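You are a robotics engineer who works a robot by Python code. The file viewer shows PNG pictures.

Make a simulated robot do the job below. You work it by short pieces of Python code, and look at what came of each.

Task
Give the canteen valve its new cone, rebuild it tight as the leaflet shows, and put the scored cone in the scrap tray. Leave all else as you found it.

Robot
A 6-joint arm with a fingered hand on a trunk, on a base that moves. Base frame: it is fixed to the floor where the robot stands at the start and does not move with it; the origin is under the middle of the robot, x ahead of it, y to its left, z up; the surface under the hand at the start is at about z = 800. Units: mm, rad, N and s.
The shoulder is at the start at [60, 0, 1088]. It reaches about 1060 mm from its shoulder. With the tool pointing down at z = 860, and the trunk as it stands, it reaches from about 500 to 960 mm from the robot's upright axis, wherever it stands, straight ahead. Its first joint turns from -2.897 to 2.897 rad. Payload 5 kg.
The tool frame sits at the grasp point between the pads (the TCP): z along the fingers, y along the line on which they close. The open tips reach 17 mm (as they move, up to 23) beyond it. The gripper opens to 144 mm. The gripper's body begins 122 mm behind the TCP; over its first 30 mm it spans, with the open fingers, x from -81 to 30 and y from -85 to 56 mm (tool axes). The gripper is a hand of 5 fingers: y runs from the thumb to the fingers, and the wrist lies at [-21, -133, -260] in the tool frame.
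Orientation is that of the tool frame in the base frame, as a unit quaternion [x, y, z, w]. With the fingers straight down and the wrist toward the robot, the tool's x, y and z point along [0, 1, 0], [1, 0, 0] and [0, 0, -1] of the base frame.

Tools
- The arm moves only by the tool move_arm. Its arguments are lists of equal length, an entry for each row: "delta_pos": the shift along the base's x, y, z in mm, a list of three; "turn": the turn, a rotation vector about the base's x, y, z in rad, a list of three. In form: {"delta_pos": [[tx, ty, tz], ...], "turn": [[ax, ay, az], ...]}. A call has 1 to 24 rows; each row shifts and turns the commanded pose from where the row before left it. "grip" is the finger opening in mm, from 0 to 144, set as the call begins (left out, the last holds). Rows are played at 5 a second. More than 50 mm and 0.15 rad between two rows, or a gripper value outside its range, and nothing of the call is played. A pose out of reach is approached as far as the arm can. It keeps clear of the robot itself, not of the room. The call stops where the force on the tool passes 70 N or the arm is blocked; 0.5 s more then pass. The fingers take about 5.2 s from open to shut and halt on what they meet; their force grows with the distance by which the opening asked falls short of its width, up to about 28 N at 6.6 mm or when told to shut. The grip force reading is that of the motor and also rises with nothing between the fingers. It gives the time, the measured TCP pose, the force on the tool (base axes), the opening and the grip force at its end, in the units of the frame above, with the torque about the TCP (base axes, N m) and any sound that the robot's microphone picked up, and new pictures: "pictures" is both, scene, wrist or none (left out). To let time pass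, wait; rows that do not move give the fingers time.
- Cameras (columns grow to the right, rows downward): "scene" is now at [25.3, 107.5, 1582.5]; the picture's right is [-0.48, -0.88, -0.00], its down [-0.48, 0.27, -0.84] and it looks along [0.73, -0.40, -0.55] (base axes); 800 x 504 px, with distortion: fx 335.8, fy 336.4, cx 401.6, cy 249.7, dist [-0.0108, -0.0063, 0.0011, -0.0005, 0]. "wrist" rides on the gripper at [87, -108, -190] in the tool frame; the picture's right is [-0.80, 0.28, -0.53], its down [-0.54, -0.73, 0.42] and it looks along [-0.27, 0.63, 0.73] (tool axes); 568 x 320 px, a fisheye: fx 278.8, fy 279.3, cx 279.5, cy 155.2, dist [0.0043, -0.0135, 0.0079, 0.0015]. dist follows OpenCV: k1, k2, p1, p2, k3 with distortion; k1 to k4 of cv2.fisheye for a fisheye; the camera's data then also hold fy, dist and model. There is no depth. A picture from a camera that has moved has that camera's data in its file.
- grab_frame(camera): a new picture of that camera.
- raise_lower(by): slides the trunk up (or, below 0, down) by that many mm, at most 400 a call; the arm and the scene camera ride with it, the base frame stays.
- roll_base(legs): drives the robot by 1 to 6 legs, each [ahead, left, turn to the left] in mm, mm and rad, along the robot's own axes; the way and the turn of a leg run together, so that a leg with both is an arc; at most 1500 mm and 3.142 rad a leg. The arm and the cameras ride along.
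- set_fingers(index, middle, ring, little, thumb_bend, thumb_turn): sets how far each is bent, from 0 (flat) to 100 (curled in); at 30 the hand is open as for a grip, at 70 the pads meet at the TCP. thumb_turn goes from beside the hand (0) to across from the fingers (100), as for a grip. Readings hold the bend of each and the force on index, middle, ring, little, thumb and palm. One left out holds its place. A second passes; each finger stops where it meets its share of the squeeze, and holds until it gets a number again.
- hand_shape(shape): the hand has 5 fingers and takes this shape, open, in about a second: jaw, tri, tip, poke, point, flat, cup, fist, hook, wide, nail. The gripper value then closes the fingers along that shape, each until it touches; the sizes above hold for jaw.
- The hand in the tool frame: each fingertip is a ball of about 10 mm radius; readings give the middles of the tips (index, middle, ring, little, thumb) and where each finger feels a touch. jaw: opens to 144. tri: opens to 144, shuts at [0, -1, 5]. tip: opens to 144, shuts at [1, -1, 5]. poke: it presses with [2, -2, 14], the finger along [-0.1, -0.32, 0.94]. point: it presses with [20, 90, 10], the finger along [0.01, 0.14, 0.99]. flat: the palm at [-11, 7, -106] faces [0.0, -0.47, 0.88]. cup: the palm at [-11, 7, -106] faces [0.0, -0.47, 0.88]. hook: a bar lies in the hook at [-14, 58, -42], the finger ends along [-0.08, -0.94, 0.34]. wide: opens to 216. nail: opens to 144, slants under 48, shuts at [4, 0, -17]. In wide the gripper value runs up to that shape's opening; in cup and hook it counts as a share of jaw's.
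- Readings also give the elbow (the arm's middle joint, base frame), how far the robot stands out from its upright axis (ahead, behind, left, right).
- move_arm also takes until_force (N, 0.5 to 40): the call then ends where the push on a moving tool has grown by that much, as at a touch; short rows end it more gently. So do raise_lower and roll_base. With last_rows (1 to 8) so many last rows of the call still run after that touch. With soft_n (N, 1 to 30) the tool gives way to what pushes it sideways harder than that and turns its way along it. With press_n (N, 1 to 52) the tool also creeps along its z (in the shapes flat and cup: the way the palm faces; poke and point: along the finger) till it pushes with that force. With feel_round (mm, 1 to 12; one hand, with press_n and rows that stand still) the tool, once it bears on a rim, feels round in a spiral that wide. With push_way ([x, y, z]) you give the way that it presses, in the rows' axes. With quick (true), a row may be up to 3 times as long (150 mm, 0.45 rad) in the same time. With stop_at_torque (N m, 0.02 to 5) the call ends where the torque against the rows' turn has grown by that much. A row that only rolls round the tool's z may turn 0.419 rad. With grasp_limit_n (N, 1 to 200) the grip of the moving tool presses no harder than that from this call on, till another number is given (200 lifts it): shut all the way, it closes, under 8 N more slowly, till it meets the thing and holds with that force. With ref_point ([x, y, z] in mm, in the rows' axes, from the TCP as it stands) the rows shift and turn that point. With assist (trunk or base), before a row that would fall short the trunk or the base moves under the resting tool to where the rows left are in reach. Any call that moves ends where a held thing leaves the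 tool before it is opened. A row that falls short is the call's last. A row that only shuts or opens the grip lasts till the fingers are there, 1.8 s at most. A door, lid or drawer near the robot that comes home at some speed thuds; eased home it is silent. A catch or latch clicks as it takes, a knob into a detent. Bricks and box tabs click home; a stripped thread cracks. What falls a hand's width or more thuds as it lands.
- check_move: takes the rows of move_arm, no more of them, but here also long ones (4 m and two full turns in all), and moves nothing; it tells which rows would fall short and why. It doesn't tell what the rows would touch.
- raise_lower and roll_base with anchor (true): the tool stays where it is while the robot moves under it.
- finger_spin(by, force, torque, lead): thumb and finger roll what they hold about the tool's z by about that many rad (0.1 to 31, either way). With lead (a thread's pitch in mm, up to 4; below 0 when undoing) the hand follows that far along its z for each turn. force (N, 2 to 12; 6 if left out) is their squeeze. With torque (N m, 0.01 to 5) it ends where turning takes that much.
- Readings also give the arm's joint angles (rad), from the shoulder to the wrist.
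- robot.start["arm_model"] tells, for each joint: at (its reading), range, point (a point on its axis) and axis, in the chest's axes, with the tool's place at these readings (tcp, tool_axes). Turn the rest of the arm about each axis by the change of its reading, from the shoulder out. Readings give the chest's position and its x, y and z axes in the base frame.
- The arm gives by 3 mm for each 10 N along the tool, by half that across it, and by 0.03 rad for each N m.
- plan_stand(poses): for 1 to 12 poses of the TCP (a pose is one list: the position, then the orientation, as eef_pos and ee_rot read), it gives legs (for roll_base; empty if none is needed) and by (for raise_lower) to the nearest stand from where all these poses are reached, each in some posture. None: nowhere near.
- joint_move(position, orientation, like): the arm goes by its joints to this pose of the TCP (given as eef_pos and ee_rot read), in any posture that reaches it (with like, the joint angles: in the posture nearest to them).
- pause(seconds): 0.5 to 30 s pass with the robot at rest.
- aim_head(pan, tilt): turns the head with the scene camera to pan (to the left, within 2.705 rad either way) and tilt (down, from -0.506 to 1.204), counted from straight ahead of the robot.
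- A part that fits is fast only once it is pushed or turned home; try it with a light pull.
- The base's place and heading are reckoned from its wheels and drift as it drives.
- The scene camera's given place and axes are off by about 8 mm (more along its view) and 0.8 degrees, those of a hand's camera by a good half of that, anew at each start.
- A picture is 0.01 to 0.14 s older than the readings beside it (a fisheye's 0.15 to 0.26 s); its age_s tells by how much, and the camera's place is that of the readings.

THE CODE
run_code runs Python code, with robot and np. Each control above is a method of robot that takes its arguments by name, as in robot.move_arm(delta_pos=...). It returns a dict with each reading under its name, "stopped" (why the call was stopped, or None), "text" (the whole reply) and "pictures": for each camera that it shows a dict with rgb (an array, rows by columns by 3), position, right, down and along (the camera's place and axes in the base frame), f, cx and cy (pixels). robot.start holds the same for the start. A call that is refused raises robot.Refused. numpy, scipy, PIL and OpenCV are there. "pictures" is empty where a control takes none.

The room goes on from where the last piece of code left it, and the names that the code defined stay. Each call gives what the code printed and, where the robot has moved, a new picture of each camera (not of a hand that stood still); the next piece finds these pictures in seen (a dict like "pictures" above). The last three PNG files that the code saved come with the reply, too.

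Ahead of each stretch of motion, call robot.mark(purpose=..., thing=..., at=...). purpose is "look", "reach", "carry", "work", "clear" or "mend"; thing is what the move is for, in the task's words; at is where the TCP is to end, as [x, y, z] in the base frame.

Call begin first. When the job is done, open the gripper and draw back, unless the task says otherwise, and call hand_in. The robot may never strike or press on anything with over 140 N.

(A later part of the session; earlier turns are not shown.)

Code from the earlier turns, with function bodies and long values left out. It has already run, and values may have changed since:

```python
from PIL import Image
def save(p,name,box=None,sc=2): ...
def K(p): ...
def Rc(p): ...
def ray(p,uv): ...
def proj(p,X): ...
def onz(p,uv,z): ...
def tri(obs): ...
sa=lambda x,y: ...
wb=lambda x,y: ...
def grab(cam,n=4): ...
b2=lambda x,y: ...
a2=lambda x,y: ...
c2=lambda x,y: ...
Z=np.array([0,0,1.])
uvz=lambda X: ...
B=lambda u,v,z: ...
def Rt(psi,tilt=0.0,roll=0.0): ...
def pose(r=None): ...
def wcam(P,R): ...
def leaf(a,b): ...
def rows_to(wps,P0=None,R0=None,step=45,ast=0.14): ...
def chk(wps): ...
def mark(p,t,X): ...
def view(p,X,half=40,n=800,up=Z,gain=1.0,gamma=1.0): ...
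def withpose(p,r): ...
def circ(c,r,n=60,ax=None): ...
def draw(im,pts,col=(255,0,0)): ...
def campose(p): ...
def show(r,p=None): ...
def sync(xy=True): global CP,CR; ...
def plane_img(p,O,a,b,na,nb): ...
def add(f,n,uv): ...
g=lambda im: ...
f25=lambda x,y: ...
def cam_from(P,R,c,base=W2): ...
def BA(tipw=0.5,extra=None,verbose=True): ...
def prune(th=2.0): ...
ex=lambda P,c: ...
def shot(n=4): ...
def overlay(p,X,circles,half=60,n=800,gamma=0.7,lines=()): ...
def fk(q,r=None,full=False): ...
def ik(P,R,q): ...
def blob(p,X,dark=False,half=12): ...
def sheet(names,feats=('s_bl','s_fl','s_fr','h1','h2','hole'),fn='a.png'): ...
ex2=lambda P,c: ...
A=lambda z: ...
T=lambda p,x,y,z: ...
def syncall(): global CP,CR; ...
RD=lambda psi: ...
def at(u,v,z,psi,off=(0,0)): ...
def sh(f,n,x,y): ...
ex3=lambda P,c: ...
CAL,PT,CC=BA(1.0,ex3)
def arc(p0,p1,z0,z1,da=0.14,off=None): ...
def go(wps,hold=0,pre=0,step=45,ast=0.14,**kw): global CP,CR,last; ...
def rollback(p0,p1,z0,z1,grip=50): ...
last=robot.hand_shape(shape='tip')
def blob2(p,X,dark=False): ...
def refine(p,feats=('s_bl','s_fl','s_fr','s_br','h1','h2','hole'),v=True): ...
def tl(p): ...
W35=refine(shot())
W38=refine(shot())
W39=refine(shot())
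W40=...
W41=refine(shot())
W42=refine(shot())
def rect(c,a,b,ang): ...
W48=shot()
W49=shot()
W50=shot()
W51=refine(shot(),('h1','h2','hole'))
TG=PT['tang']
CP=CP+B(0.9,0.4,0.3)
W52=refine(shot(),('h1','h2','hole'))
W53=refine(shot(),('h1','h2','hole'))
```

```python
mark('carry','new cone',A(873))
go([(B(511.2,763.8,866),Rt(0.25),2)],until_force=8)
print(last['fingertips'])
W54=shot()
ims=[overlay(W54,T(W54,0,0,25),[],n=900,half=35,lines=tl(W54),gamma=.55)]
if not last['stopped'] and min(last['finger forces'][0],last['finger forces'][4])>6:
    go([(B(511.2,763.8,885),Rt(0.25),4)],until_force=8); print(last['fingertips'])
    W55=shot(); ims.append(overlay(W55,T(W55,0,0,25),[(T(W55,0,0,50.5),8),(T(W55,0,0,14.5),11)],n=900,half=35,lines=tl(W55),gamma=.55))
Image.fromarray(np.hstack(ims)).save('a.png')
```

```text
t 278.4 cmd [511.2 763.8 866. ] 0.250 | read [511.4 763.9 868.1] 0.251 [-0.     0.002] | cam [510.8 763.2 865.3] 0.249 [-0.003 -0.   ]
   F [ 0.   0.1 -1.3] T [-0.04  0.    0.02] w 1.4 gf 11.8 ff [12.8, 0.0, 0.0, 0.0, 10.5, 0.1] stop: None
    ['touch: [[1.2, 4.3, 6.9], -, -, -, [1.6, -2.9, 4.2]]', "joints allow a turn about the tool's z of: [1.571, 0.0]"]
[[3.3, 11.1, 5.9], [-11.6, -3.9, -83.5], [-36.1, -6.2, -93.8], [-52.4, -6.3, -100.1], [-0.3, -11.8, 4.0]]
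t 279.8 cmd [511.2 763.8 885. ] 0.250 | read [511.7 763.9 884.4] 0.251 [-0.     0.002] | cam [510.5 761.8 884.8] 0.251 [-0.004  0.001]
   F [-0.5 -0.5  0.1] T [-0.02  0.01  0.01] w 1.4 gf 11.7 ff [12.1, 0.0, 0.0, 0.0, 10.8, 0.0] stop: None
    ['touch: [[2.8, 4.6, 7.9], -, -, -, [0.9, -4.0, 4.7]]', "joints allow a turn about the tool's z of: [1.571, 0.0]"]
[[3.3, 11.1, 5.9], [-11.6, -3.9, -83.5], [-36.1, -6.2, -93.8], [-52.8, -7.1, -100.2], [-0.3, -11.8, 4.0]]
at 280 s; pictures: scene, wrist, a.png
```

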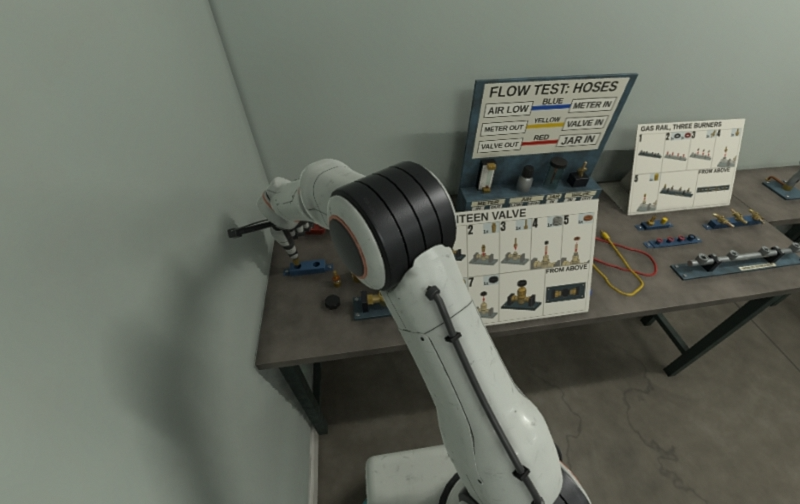

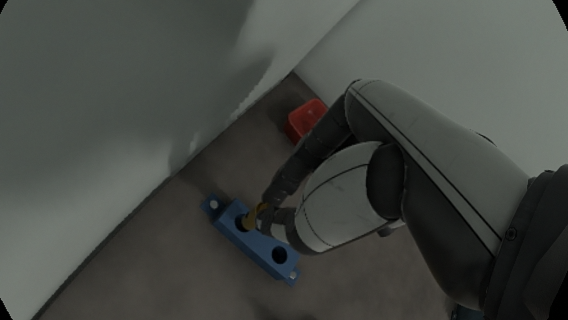

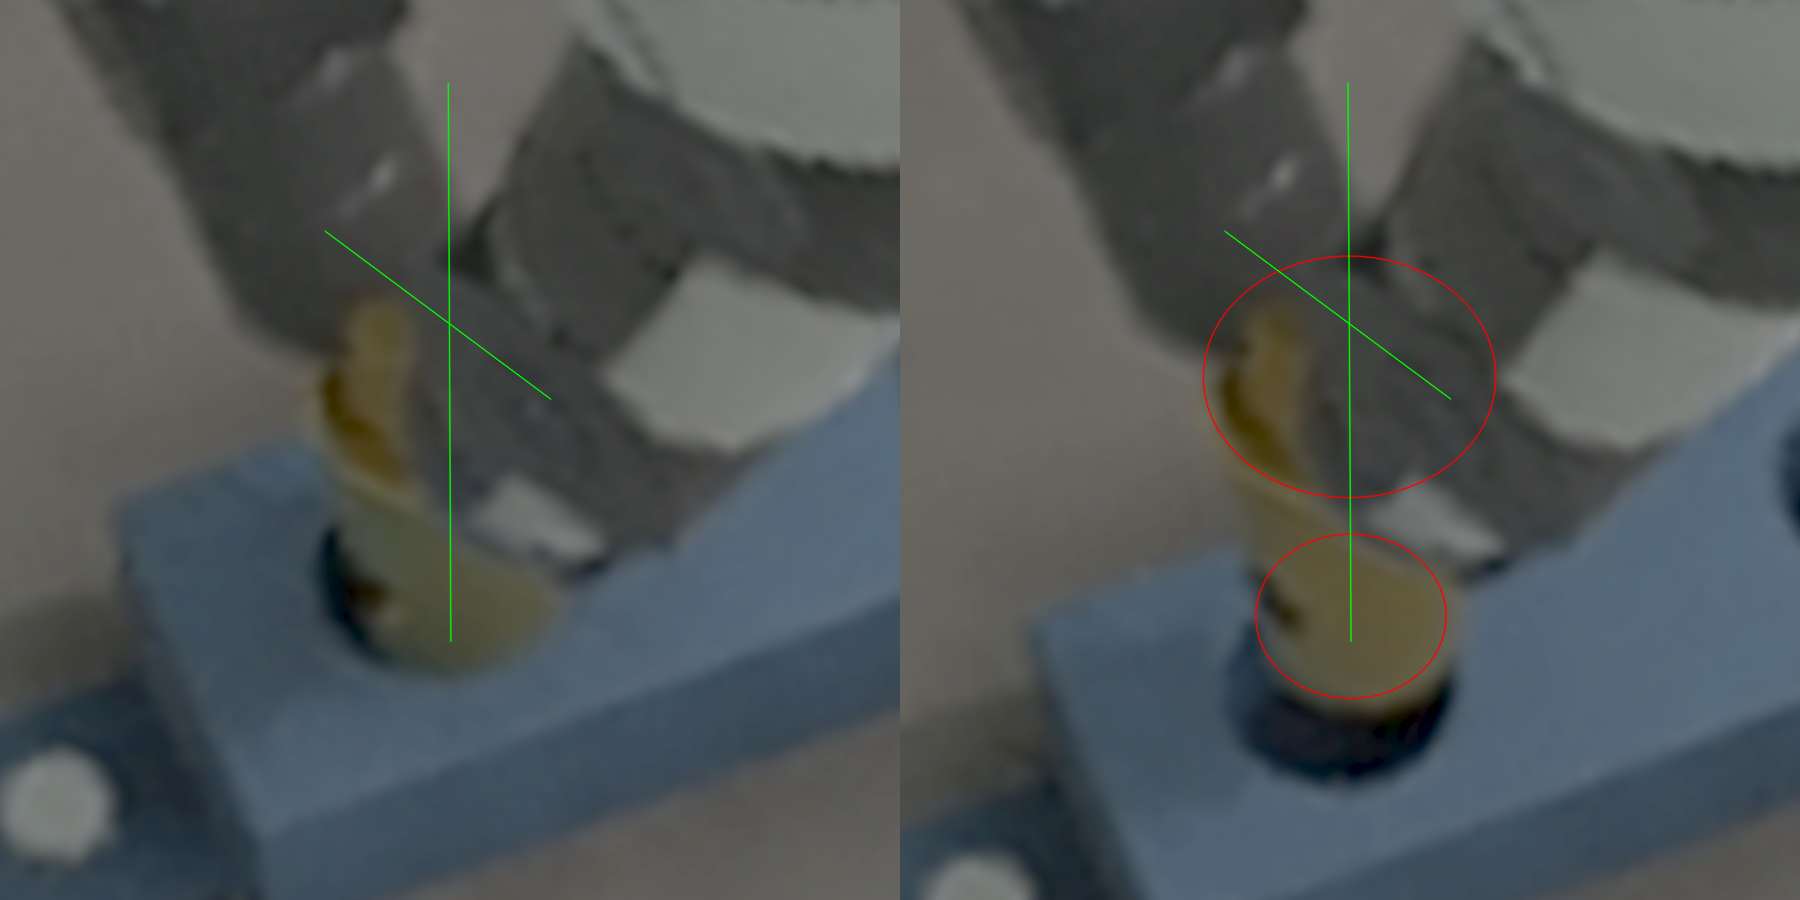

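```python
go([(B(500,757,925),Rt(0.25),25),(B(440,720,948),Rt(0.15)),(B(330,643,948),Rt(0.03)),(B(278,612,932),Rt(0.03),25),(B(272.0,608.6,915),Rt(0.03),9)],step=35,hold=1)
W56=refine(shot()); print(last['fingertips'])
Image.fromarray(overlay(W56,A(870),[(A(858.3),11.3),(A(858.3),14.3),(T(W56,0,-2,50.5),8),(T(W56,0.5,0,14.5),11)],n=1000,half=35,lines=tl(W56),gamma=.7)).save('a.png')
```

```text
t 283.2 cmd [272.  608.6 915. ] 0.030 | read [272.1 608.6 915.2] 0.036 [-0.006 -0.002] | cam [270.9 607.9 913.3] 0.034 [-0.006 -0.003]
   F [-0.5 -0.2 -0.8] T [0.   0.   0.02] w 1.8 gf 12.7 ff [12.3, 0.0, 0.0, 0.0, 11.1, 0.0] stop: None
    ['touch: [[2.4, 4.4, 5.7], -, -, -, [1.1, -3.3, 5.0]]', "joints allow a turn about the tool's z of: [0.0, 0.0]"]
refined [271.9 608.6 915.2] shift [0.4 0.4 0.9] ['s_bl', 's_fl', 's_fr', 'h2', 'hole'] rms 0.48
[[3.3, 11.1, 5.9], [-11.6, -3.9, -83.5], [-36.1, -6.2, -93.8], [-52.8, -7.1, -100.2], [-0.3, -11.8, 4.0]]
at 283 s; pictures: scene, wrist, a.png
```

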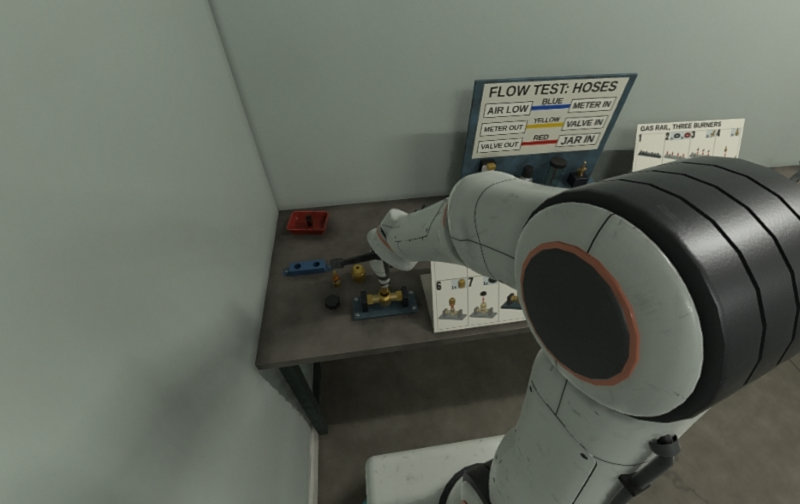

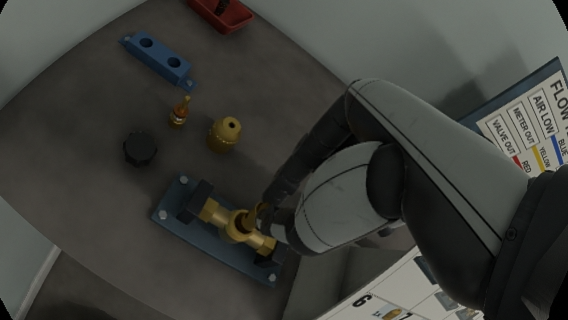

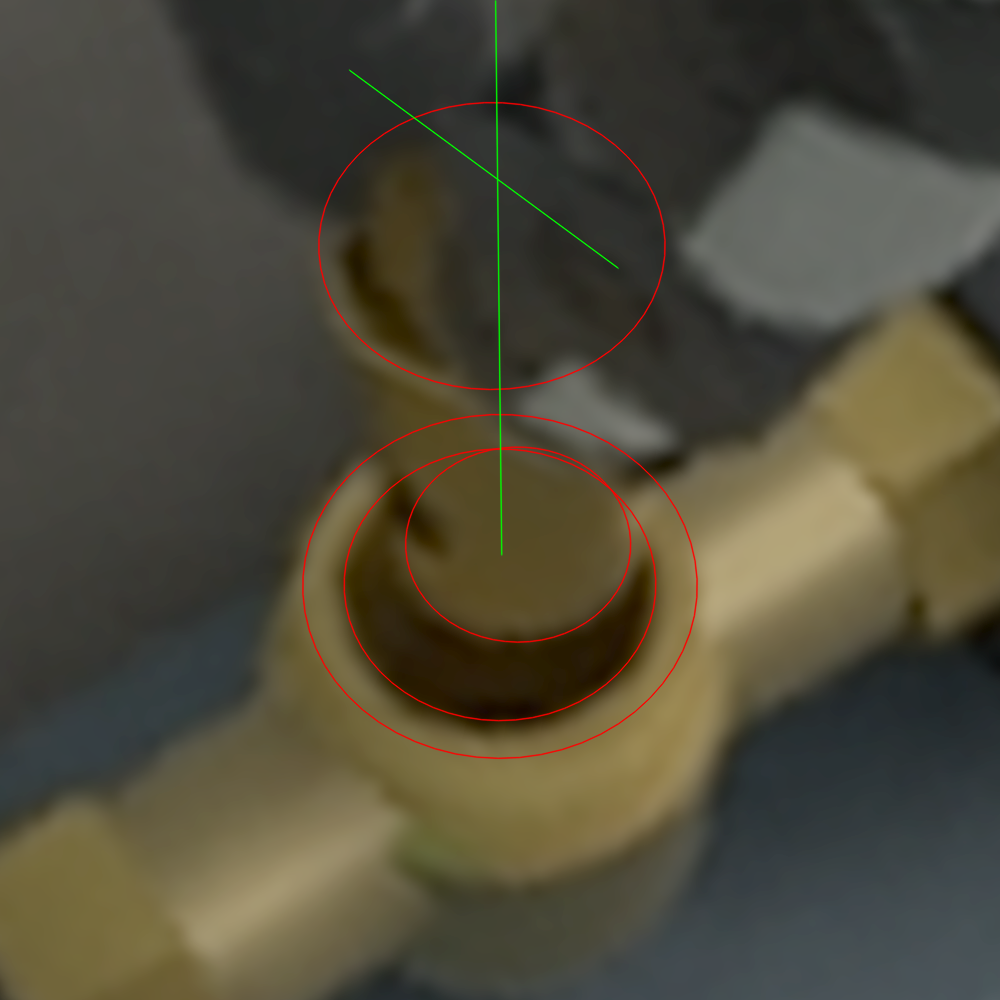

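```python
RC=Rt(0.03,0.04,0.015)
print(uvz(RC[:,2]))
go([(B(272.5,607.9,909),RC,3),(B(272.3,607.7,880),RC,3),(B(272.3,607.7,868),RC,1.2)],ast=0.025,until_force=4)
W57=refine(shot()); print(last['fingertips'])
Image.fromarray(overlay(W57,A(865),[(A(858.3),11.3),(A(858.3),14.3)],n=1000,half=35,lines=tl(W57),gamma=.6)).save('a.png')
```

```text
[ 0.016  0.04  -0.999]
t 287.9 cmd [272.3 607.7 868. ] 0.030 | read [272.9 608.  874.3] 0.035 [0.018 0.043] | cam [270.4 607.1 873.8] 0.033 [0.014 0.042]
   F [ 0.4  1.5 -0.5] T [-0.02 -0.02 -0.02] w 2.3 gf 11.8 ff [12.8, 0.0, 0.1, 0.0, 10.1, 0.0] stop: stopped in row 21: the force on the tool changed by as much as was asked; the commanded pose now lies on the row's line, as far along as the tool got
    ['touch: [[3.3, 5.0, 7.9], -, -, -, [1.5, -3.2, 4.0]]', "joints allow a turn about the tool's z of: [3.491, 0.0]", "stopped in row 21: the force on the tool changed by as much as was asked; the commanded pose now lies on the row's line, as far along as the tool got"]
refined [271.7 607.6 874. ] shift [ 0.1  0.  -0.1] ['s_bl', 's_fl', 's_fr', 'h2', 'hole'] rms 0.30
[[3.3, 11.1, 5.9], [-11.6, -3.9, -83.5], [-36.1, -6.2, -93.8], [-52.8, -7.1, -100.2], [1.2, -11.7, 3.6]]
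at 288 s; pictures: scene, wrist, a.png
```

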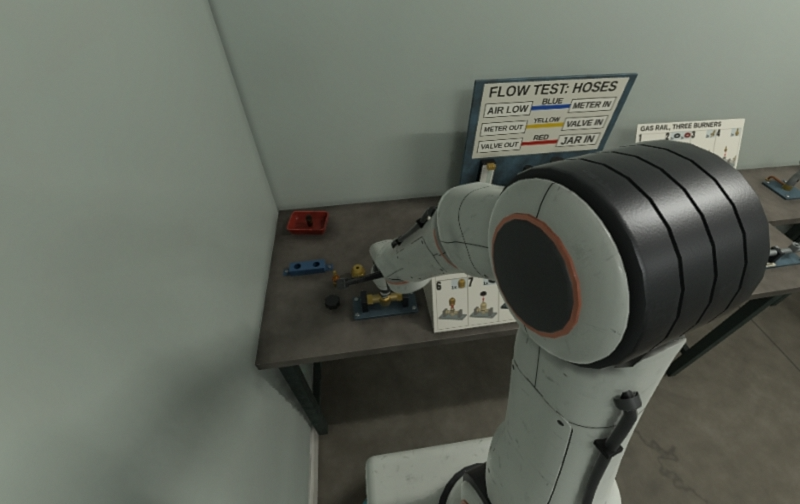

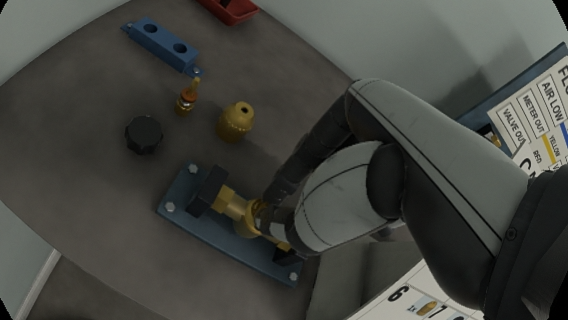

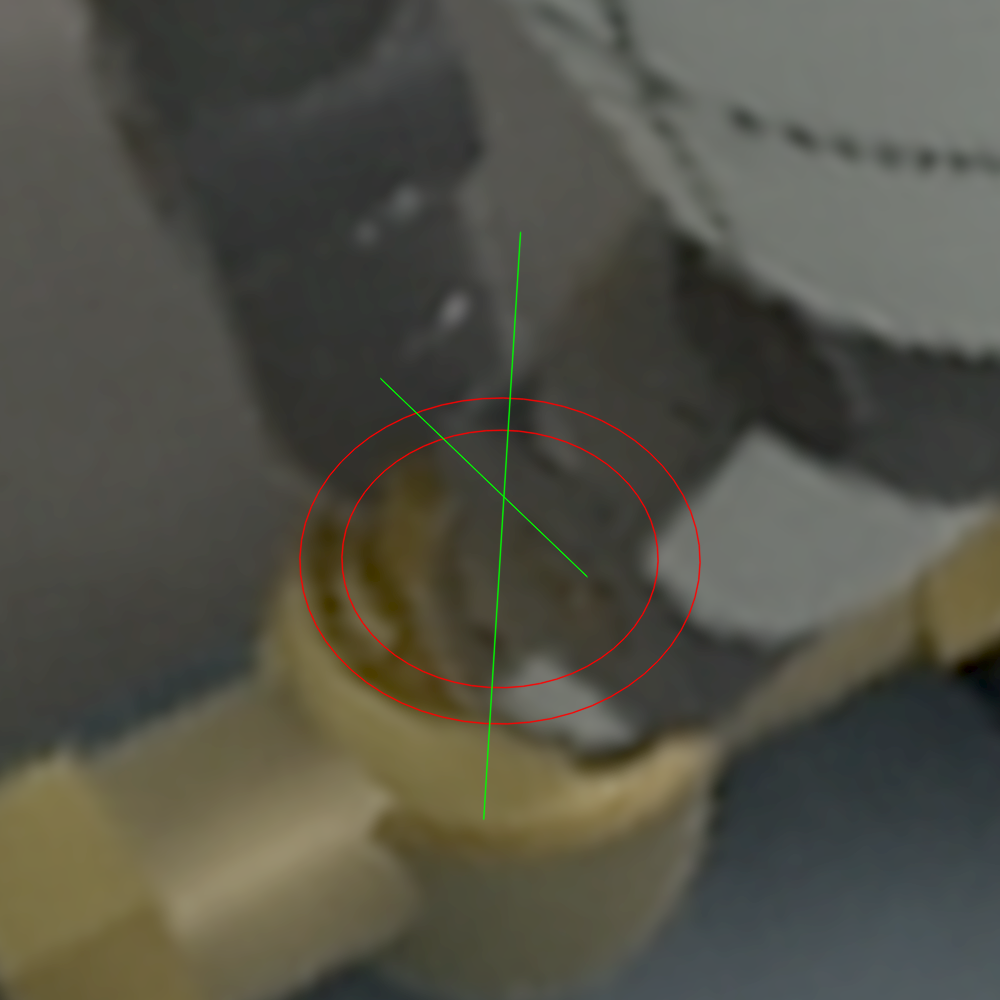

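```python
sync(False)
mark('work','new cone (press home)',A(872))
go([(B(272.4,608.0,867),RC,1.0)],until_force=8)
sync(False)
mark('clear','new cone',A(900))
go([(CP+Z*1.0,RC)],hold=3,grip=36)
go([(B(272.4,607.8,900),Rt(-0.1),8)],ast=0.05)
W58=refine(shot())
Image.fromarray(np.hstack([overlay(p,A(860),[(A(858.5),11.3)],n=900,half=25,gamma=0.7,lines=[rect(A(869.3),7.3,3,0)]) for p in (W42,W58)])).save('a.png')
```

```text
t 289.6 cmd [272.4 608.1 867. ] 0.030 | read [272.3 607.9 874.1] 0.035 [0.016 0.042] | cam [270.8 607.2 874.7] 0.036 [0.014 0.043]
   F [-0.1 -0.9  1.2] T [-0.01  0.02 -0.02] w 2.6 gf 11.9 ff [11.6, 0.1, 0.0, 0.1, 12.1, 0.1] stop: stopped in row 6: the force on the tool changed by as much as was asked; the commanded pose now lies on the row's line, as far along as the tool got
    ['touch: [[2.3, 4.1, 7.2], -, -, -, [0.6, -6.1, 6.3]]', "joints allow a turn about the tool's z of: [3.491, 0.0]", "stopped in row 6: the force on the tool changed by as much as was asked; the commanded pose now lies on the row's line, as far along as the tool got"]
t 290.8 cmd [272.4 608.1 875.4] 0.030 | read [272.  607.5 874.5] 0.035 [0.016 0.042] | cam [270.5 606.7 875. ] 0.036 [0.014 0.043]
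   F [-0.4  0.3  0.8] T [-0.01  0.03  0.01] w 36.1 gf 0.0 ff [0.1, 0.0, 0.0, 0.1, 0.0, 0.0] stop: None
    ['mean force: [0.22, 0.02, -0.35]', "joints allow a turn about the tool's z of: [3.491, 0.0]"]
t 292.1 cmd [272.4 607.8 900. ] -0.100 | read [271.4 607.9 899. ] -0.095 [-0.001  0.006] | cam [270.7 607.9 899.5] -0.096 [0.001 0.005]
   F [ 0.2  0.2 -0.3] T [ 0.01 -0.02  0.  ] w 39.9 gf 0.1 ff [0.0, 0.1, 0.0, 0.0, 0.1, 0.0] stop: None
    ["joints allow a turn about the tool's z of: [3.491, 0.0]"]
refined [271.3 608.2 899.4] shift [0.2 0.2 0.1] ['s_bl', 's_fl', 's_fr', 'h1', 'h2', 'hole'] rms 0.38
at 292 s; pictures: scene, wrist, a.png
```

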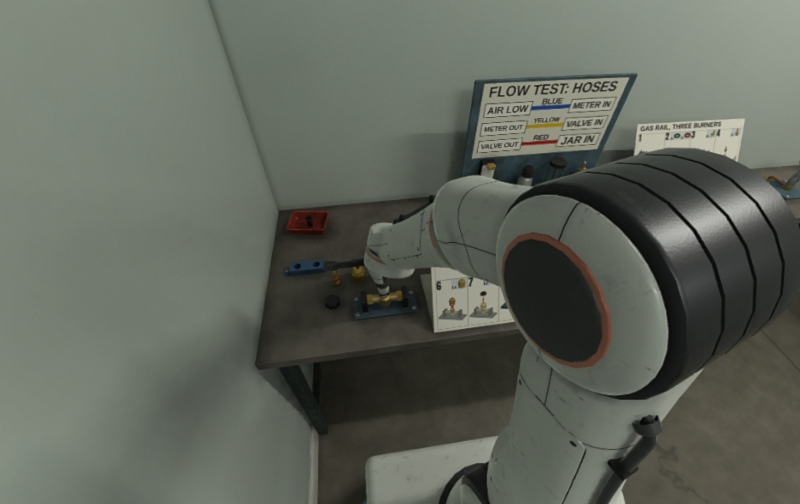

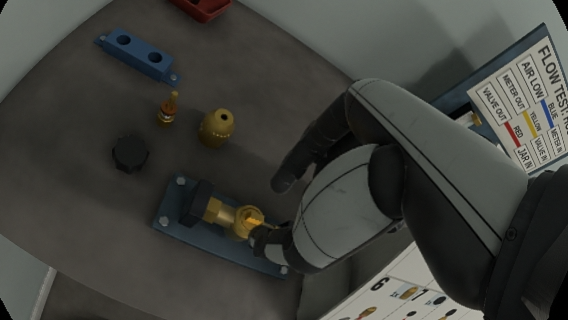

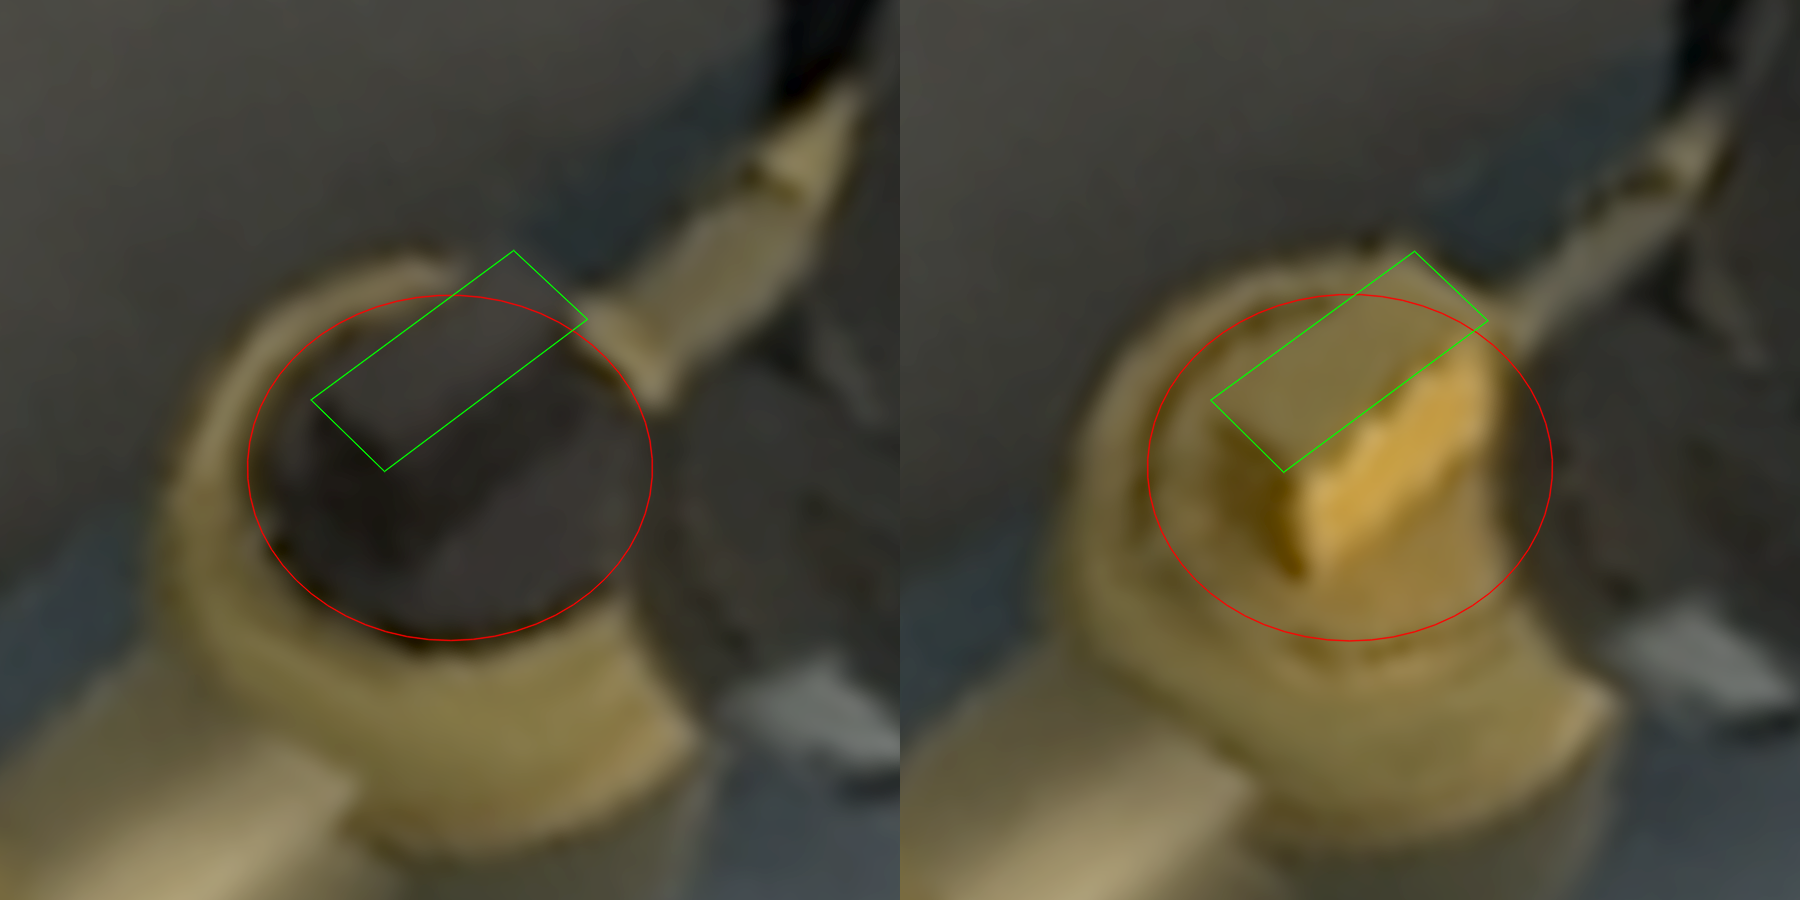

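```python
CP=CP+B(-0.7,0.2,-0.6)
X,e=tri([(W39,view(W39,B(400,700,830),45,900)[1](468,302)),(W40,view(W40,B(400,700,830),45,900)[1](461,322))]); print('spindle top',uvz(X),e)
mark('reach','spindle with spring and washer',B(400,700,852))
go([(B(290,625,910),Rt(-0.1),22),(B(335,668,910),Rt(-0.1),32)],grip=38)
W59=refine(shot())
go([(B(388,694,905),Rt(-0.1),30),(B(399,699.5,885),Rt(-0.1),15)])
W60=refine(shot())
Image.fromarray(np.hstack([overlay(p,A(860),[(A(858.5),11.3)],n=900,half=25,gamma=0.7,lines=[rect(A(869.3),7.3,3,a)]) for p,a in ((W41,0.1),(W59,0.04))])).save('a.png')
SP=B(399,699.3,0)
Image.fromarray(np.hstack([overlay(p,SP+Z*830,[(SP+Z*856.5,4),(SP+Z*800,10.3),(SP+Z*817,10.5)],n=450,half=35,gamma=0.6,lines=[rect(SP+Z*800,9.6,3.7,0.1)]) for p in (W58,W59,W60,W39)])).save('b.png')
```

```text
spindle top [398.455 699.656 853.525] [array([-0.1, -0.4]), array([0.1, 0.3])]
t 293.3 cmd [335. 668. 910.] -0.100 | read [336.  667.8 908.3] -0.098 [-0.001 -0.003] | cam [335.8 668.2 907.8] -0.098 [-0.005 -0.003]
   F [-0.2  0.5  0.1] T [ 0.03 -0.03  0.  ] w 40.3 gf 0.1 ff [0.0, 0.1, 0.0, 0.0, 0.0, 0.0] stop: None
    ["joints allow a turn about the tool's z of: [3.491, -0.175]"]
refined [335.1 666.2 908.1] shift [-0.8 -1.8  0.1] ['s_bl', 's_fl', 'h1', 'h2', 'hole'] rms 0.67
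t 294.4 cmd [398.9 699.5 885. ] -0.100 | read [400.4 700.5 883.6] -0.096 [-0.002  0.004] | cam [400.  699.6 884.6] -0.098 [-0.002 -0.001]
   F [0.1 0.1 0.4] T [ 0.02 -0.02 -0.02] w 40.3 gf 0.0 ff [0.1, 0.1, 0.0, 0.0, 0.0, 0.0] stop: None
    ["joints allow a turn about the tool's z of: [2.269, -0.175]"]
refined [398.9 698.4 884.5] shift [-1.3 -1.6  0.4] ['s_bl', 'h1', 'h2', 'hole'] rms 0.80
at 294 s; pictures: scene, wrist, a.png, b.png
```

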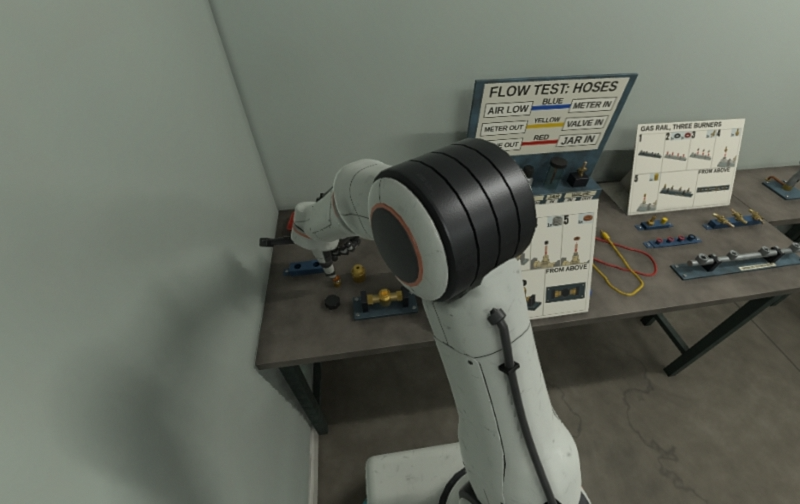

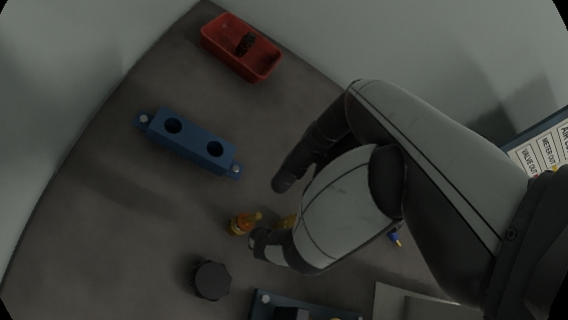

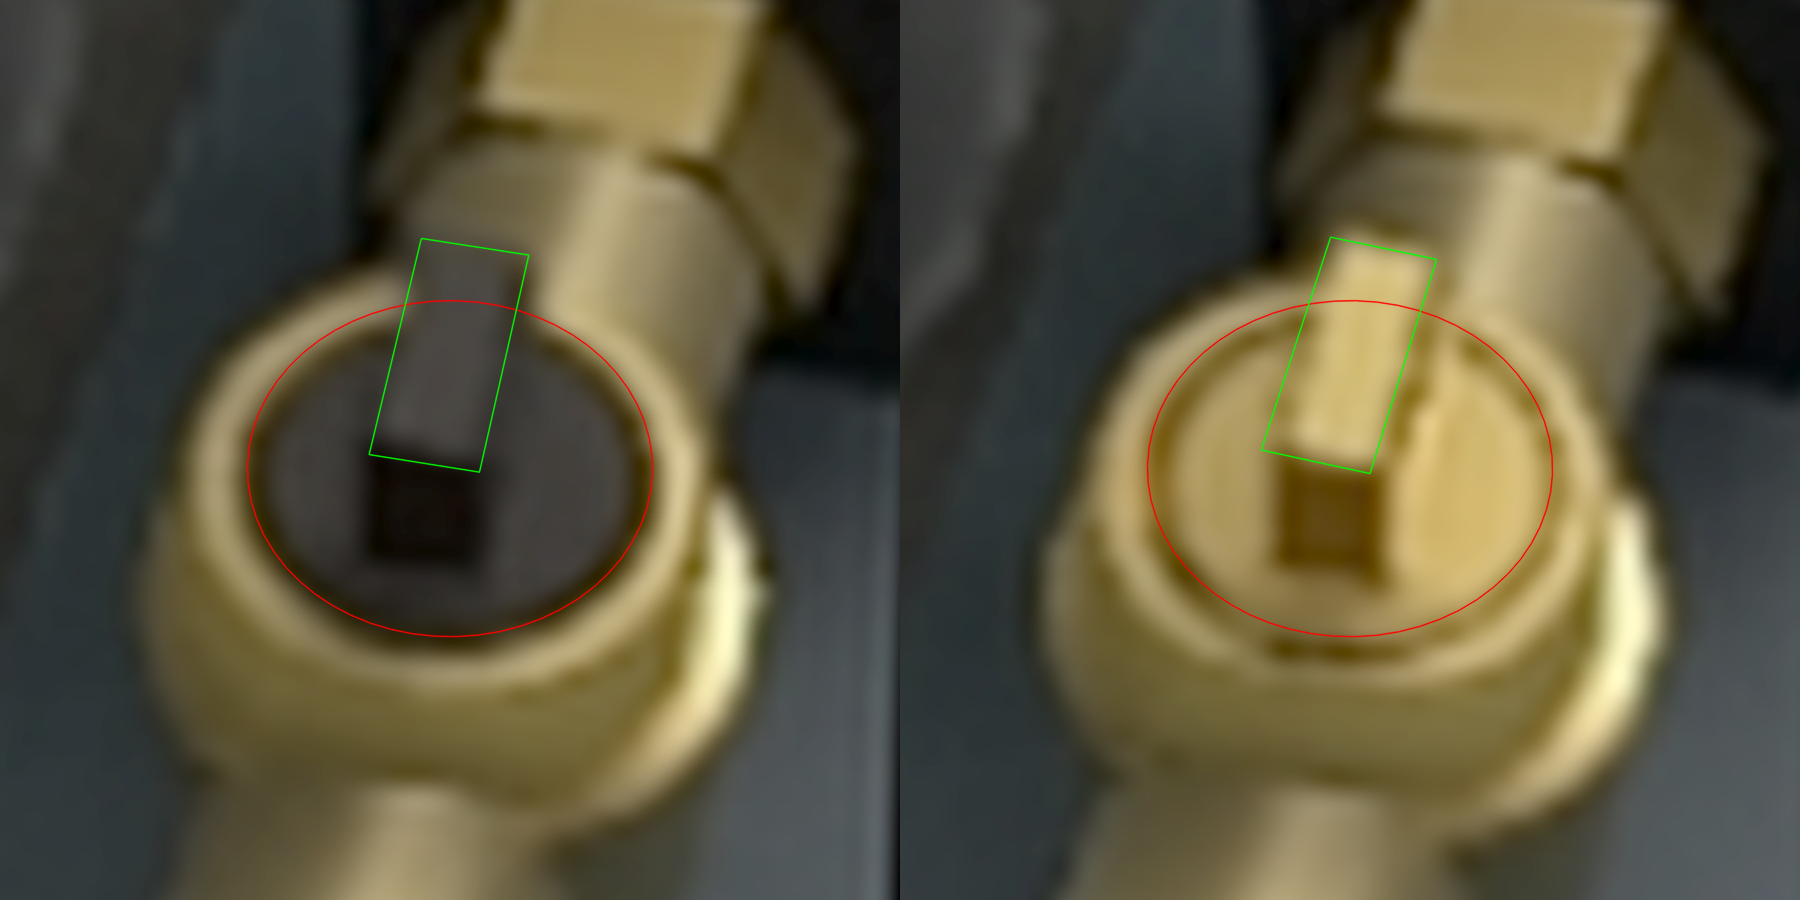

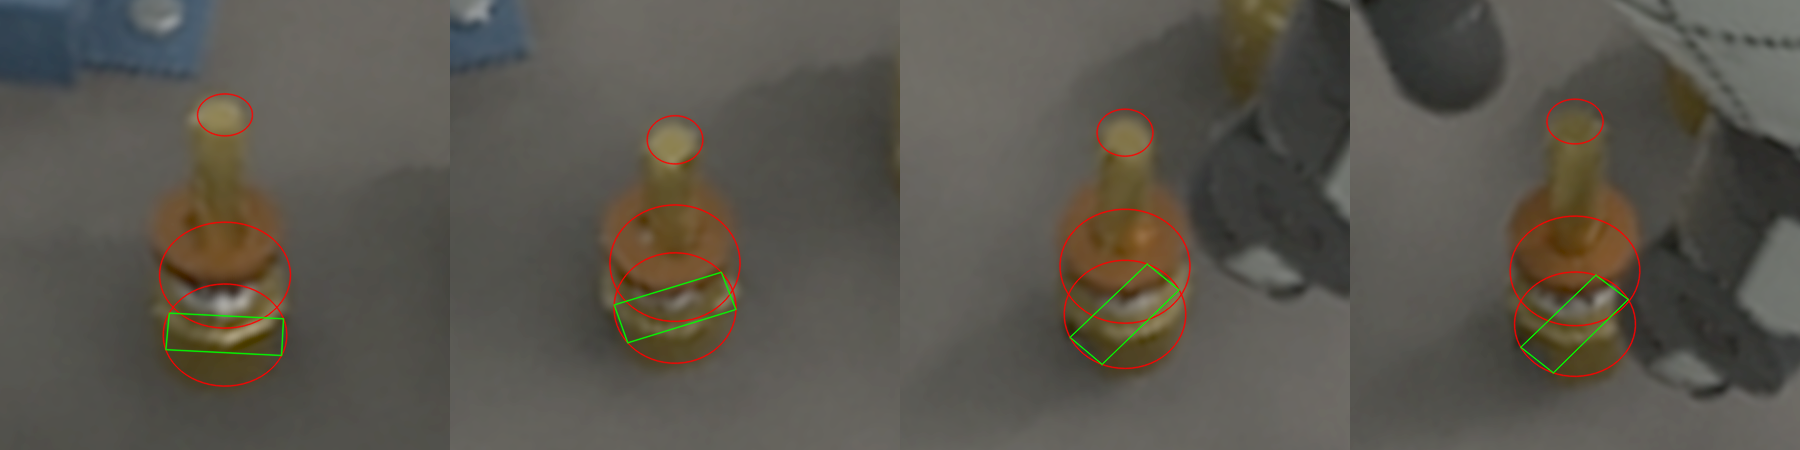

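```python
go([(B(398.9,699.4,852),Rt(-0.1),8)],grip=32)
W61=refine(shot())
go([],hold=8,grip=0,grasp_limit_n=10); print(last['fingertips'])
W62=refine(shot())
Image.fromarray(np.hstack([overlay(p,T(p,0,0,30),[],n=600,half=35,lines=tl(p)) for p in (W61,W62,W38)])).save('a.png')
```

```text
t 295.9 cmd [398.9 699.4 852. ] -0.100 | read [399.4 699.7 850.5] -0.095 [0.002 0.001] | cam [400.  698.5 850.3] -0.098 [-0.001  0.001]
   F [ 0.1  1.1 -0.4] T [0.01 0.01 0.01] w 33.4 gf 0.1 ff [0.0, 0.0, 0.0, 0.1, 0.0, 0.0] stop: None
    ["joints allow a turn about the tool's z of: [2.443, -0.175]"]
refined [399.7 699.5 850.9] shift [0.1 0.3 0.4] ['s_bl', 'h1', 'h2', 'hole'] rms 0.49
t 299.0 cmd [398.9 699.4 852. ] -0.100 | read [399.3 699.8 850.5] -0.099 [0.003 0.003] | cam [400.  698.6 850.4] -0.098 [-0.001  0.002]
   F [-0.8  0.2  0.6] T [-0.01  0.02 -0.02] w 4.1 gf 9.8 ff [8.6, 0.0, 0.0, 0.0, 8.6, 0.1] stop: None
    ['mean force: [-0.12, 0.11, 0.21]', 'touch: [[0.1, 2.5, 5.0], -, -, -, [-0.3, -4.8, 3.9]]', "joints allow a turn about the tool's z of: [2.443, -0.175]"]
[[1.6, 9.6, 6.1], [-12.3, -3.8, -82.6], [-34.9, -6.7, -92.5], [-52.3, -6.8, -100.1], [0.3, -13.2, 4.4]]
refined [399.7 699.2 851.2] shift [0.  0.  0.8] ['s_bl', 'h1', 'h2', 'hole'] rms 0.56
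at 299 s; pictures: scene, wrist, a.png
```

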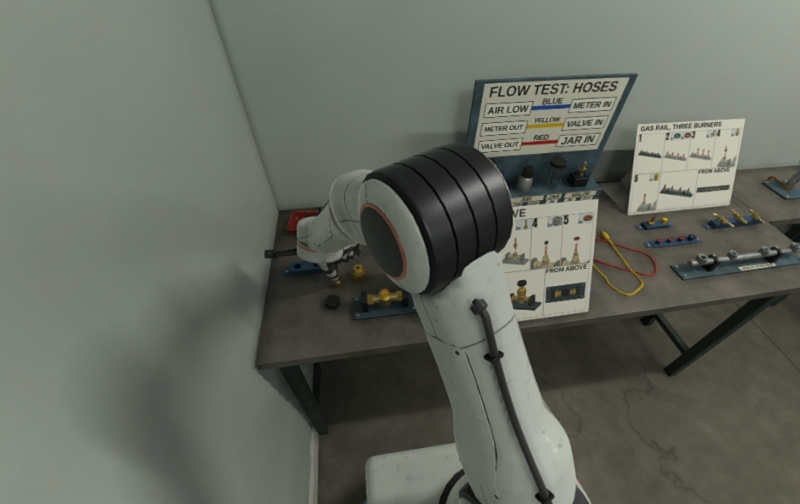

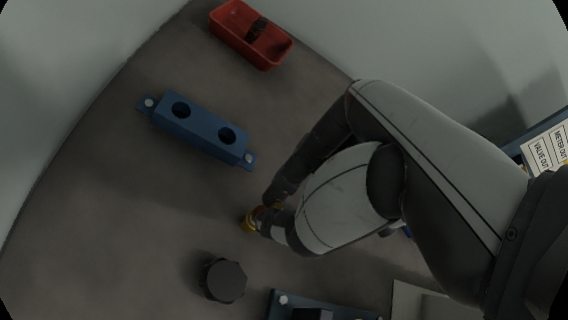

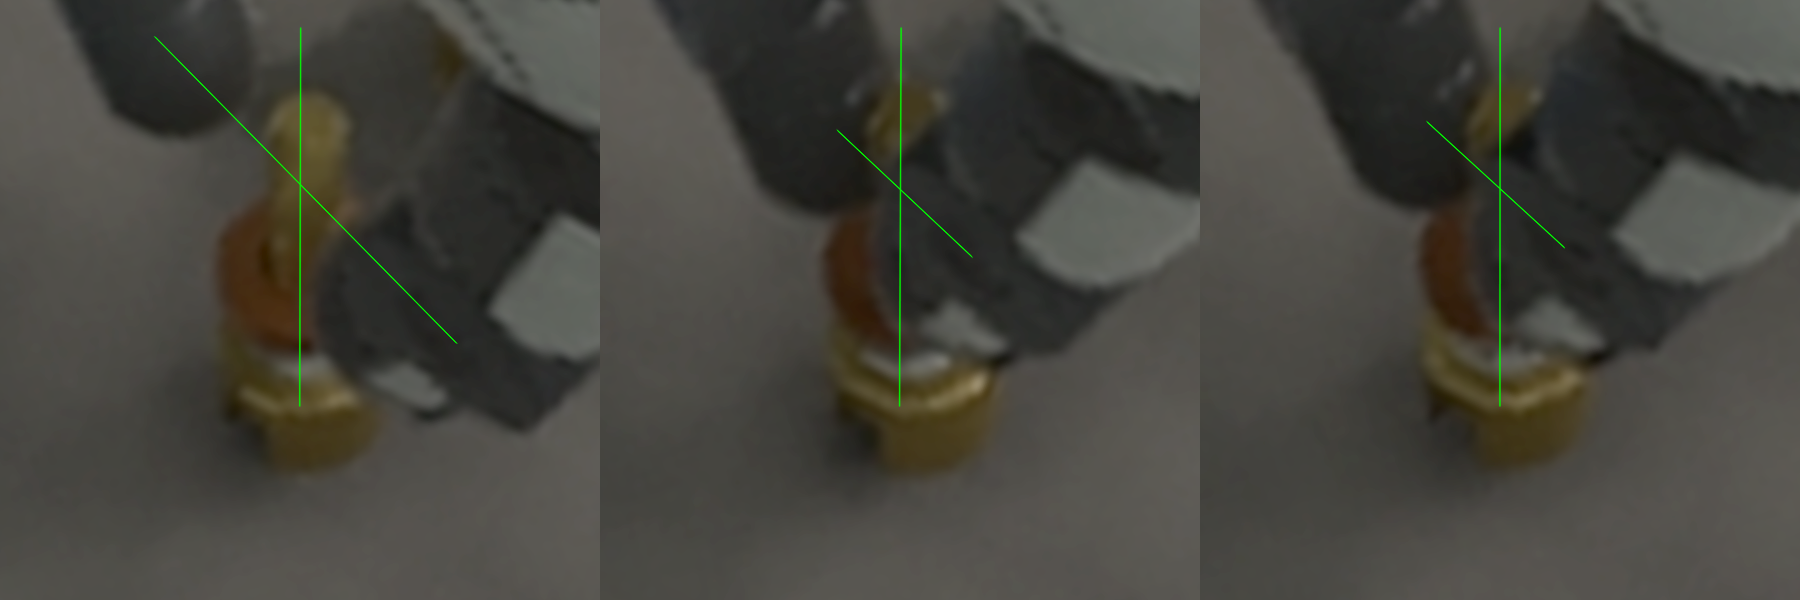

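```python
CP=CP+B(0.3,0,-0.8)
mark('carry','spindle with spring and washer',A(910))
go([(B(399,699,875),Rt(-0.1),8),(B(392,695,925),Rt(-0.1),25),(B(360,672,945),Rt(-0.11),25),(B(290,620,945),Rt(-0.13),25),(B(272.8,608.6,934),Rt(-0.13),12),(B(272.8,608.6,924),Rt(-0.13),4)],hold=1)
W63=refine(shot()); print(last['fingertips'])
def foot(p,dx,dy,ang,zb=51):
    c=T(p,dx,dy,zb); return [(c,10.3),(c+Z*17,10.5)],[rect(c,9.6,3.7,ang)]
ims=[]
for p,dx,dy in ((W35,-1,-1),(W62,-0.5,-1),(W63,-0.5,-1)):
    c_,l_=foot(p,dx,dy,0.1); ims.append(overlay(p,T(p,0,0,45),c_,n=600,half=25,lines=l_+[rect(A(869.3),7.3,3,0.07)]))
ims2=[overlay(p,T(p,0,0,45),[],n=600,half=25) for p in (W35,W62,W63)]
Image.fromarray(np.vstack([np.hstack(ims),np.hstack(ims2)])).save('a.png')
```

```text
t 302.7 cmd [272.8 608.6 924. ] -0.130 | read [273.2 607.4 923.3] -0.130 [0. 0.] | cam [272.  607.8 924.9] -0.127 [-0.001  0.001]
   F [-1.  -0.2 -1.4] T [ 0.01 -0.01  0.  ] w 4.1 gf 9.9 ff [8.4, 0.1, 0.0, 0.0, 8.6, 0.0] stop: None
    ['touch: [[0.1, 4.3, 5.3], -, -, -, [-0.9, -3.8, 3.6]]', "joints allow a turn about the tool's z of: [3.491, 0.0]"]
refined [272.8 608.6 926.2] shift [0.3 1.  2.1] ['s_bl', 's_fl', 's_fr', 'h2', 'hole'] rms 0.81
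[[1.6, 9.6, 6.1], [-12.3, -3.8, -82.6], [-34.9, -6.7, -92.5], [-52.3, -6.8, -100.1], [0.3, -13.2, 4.4]]
at 303 s; pictures: scene, wrist, a.png
```

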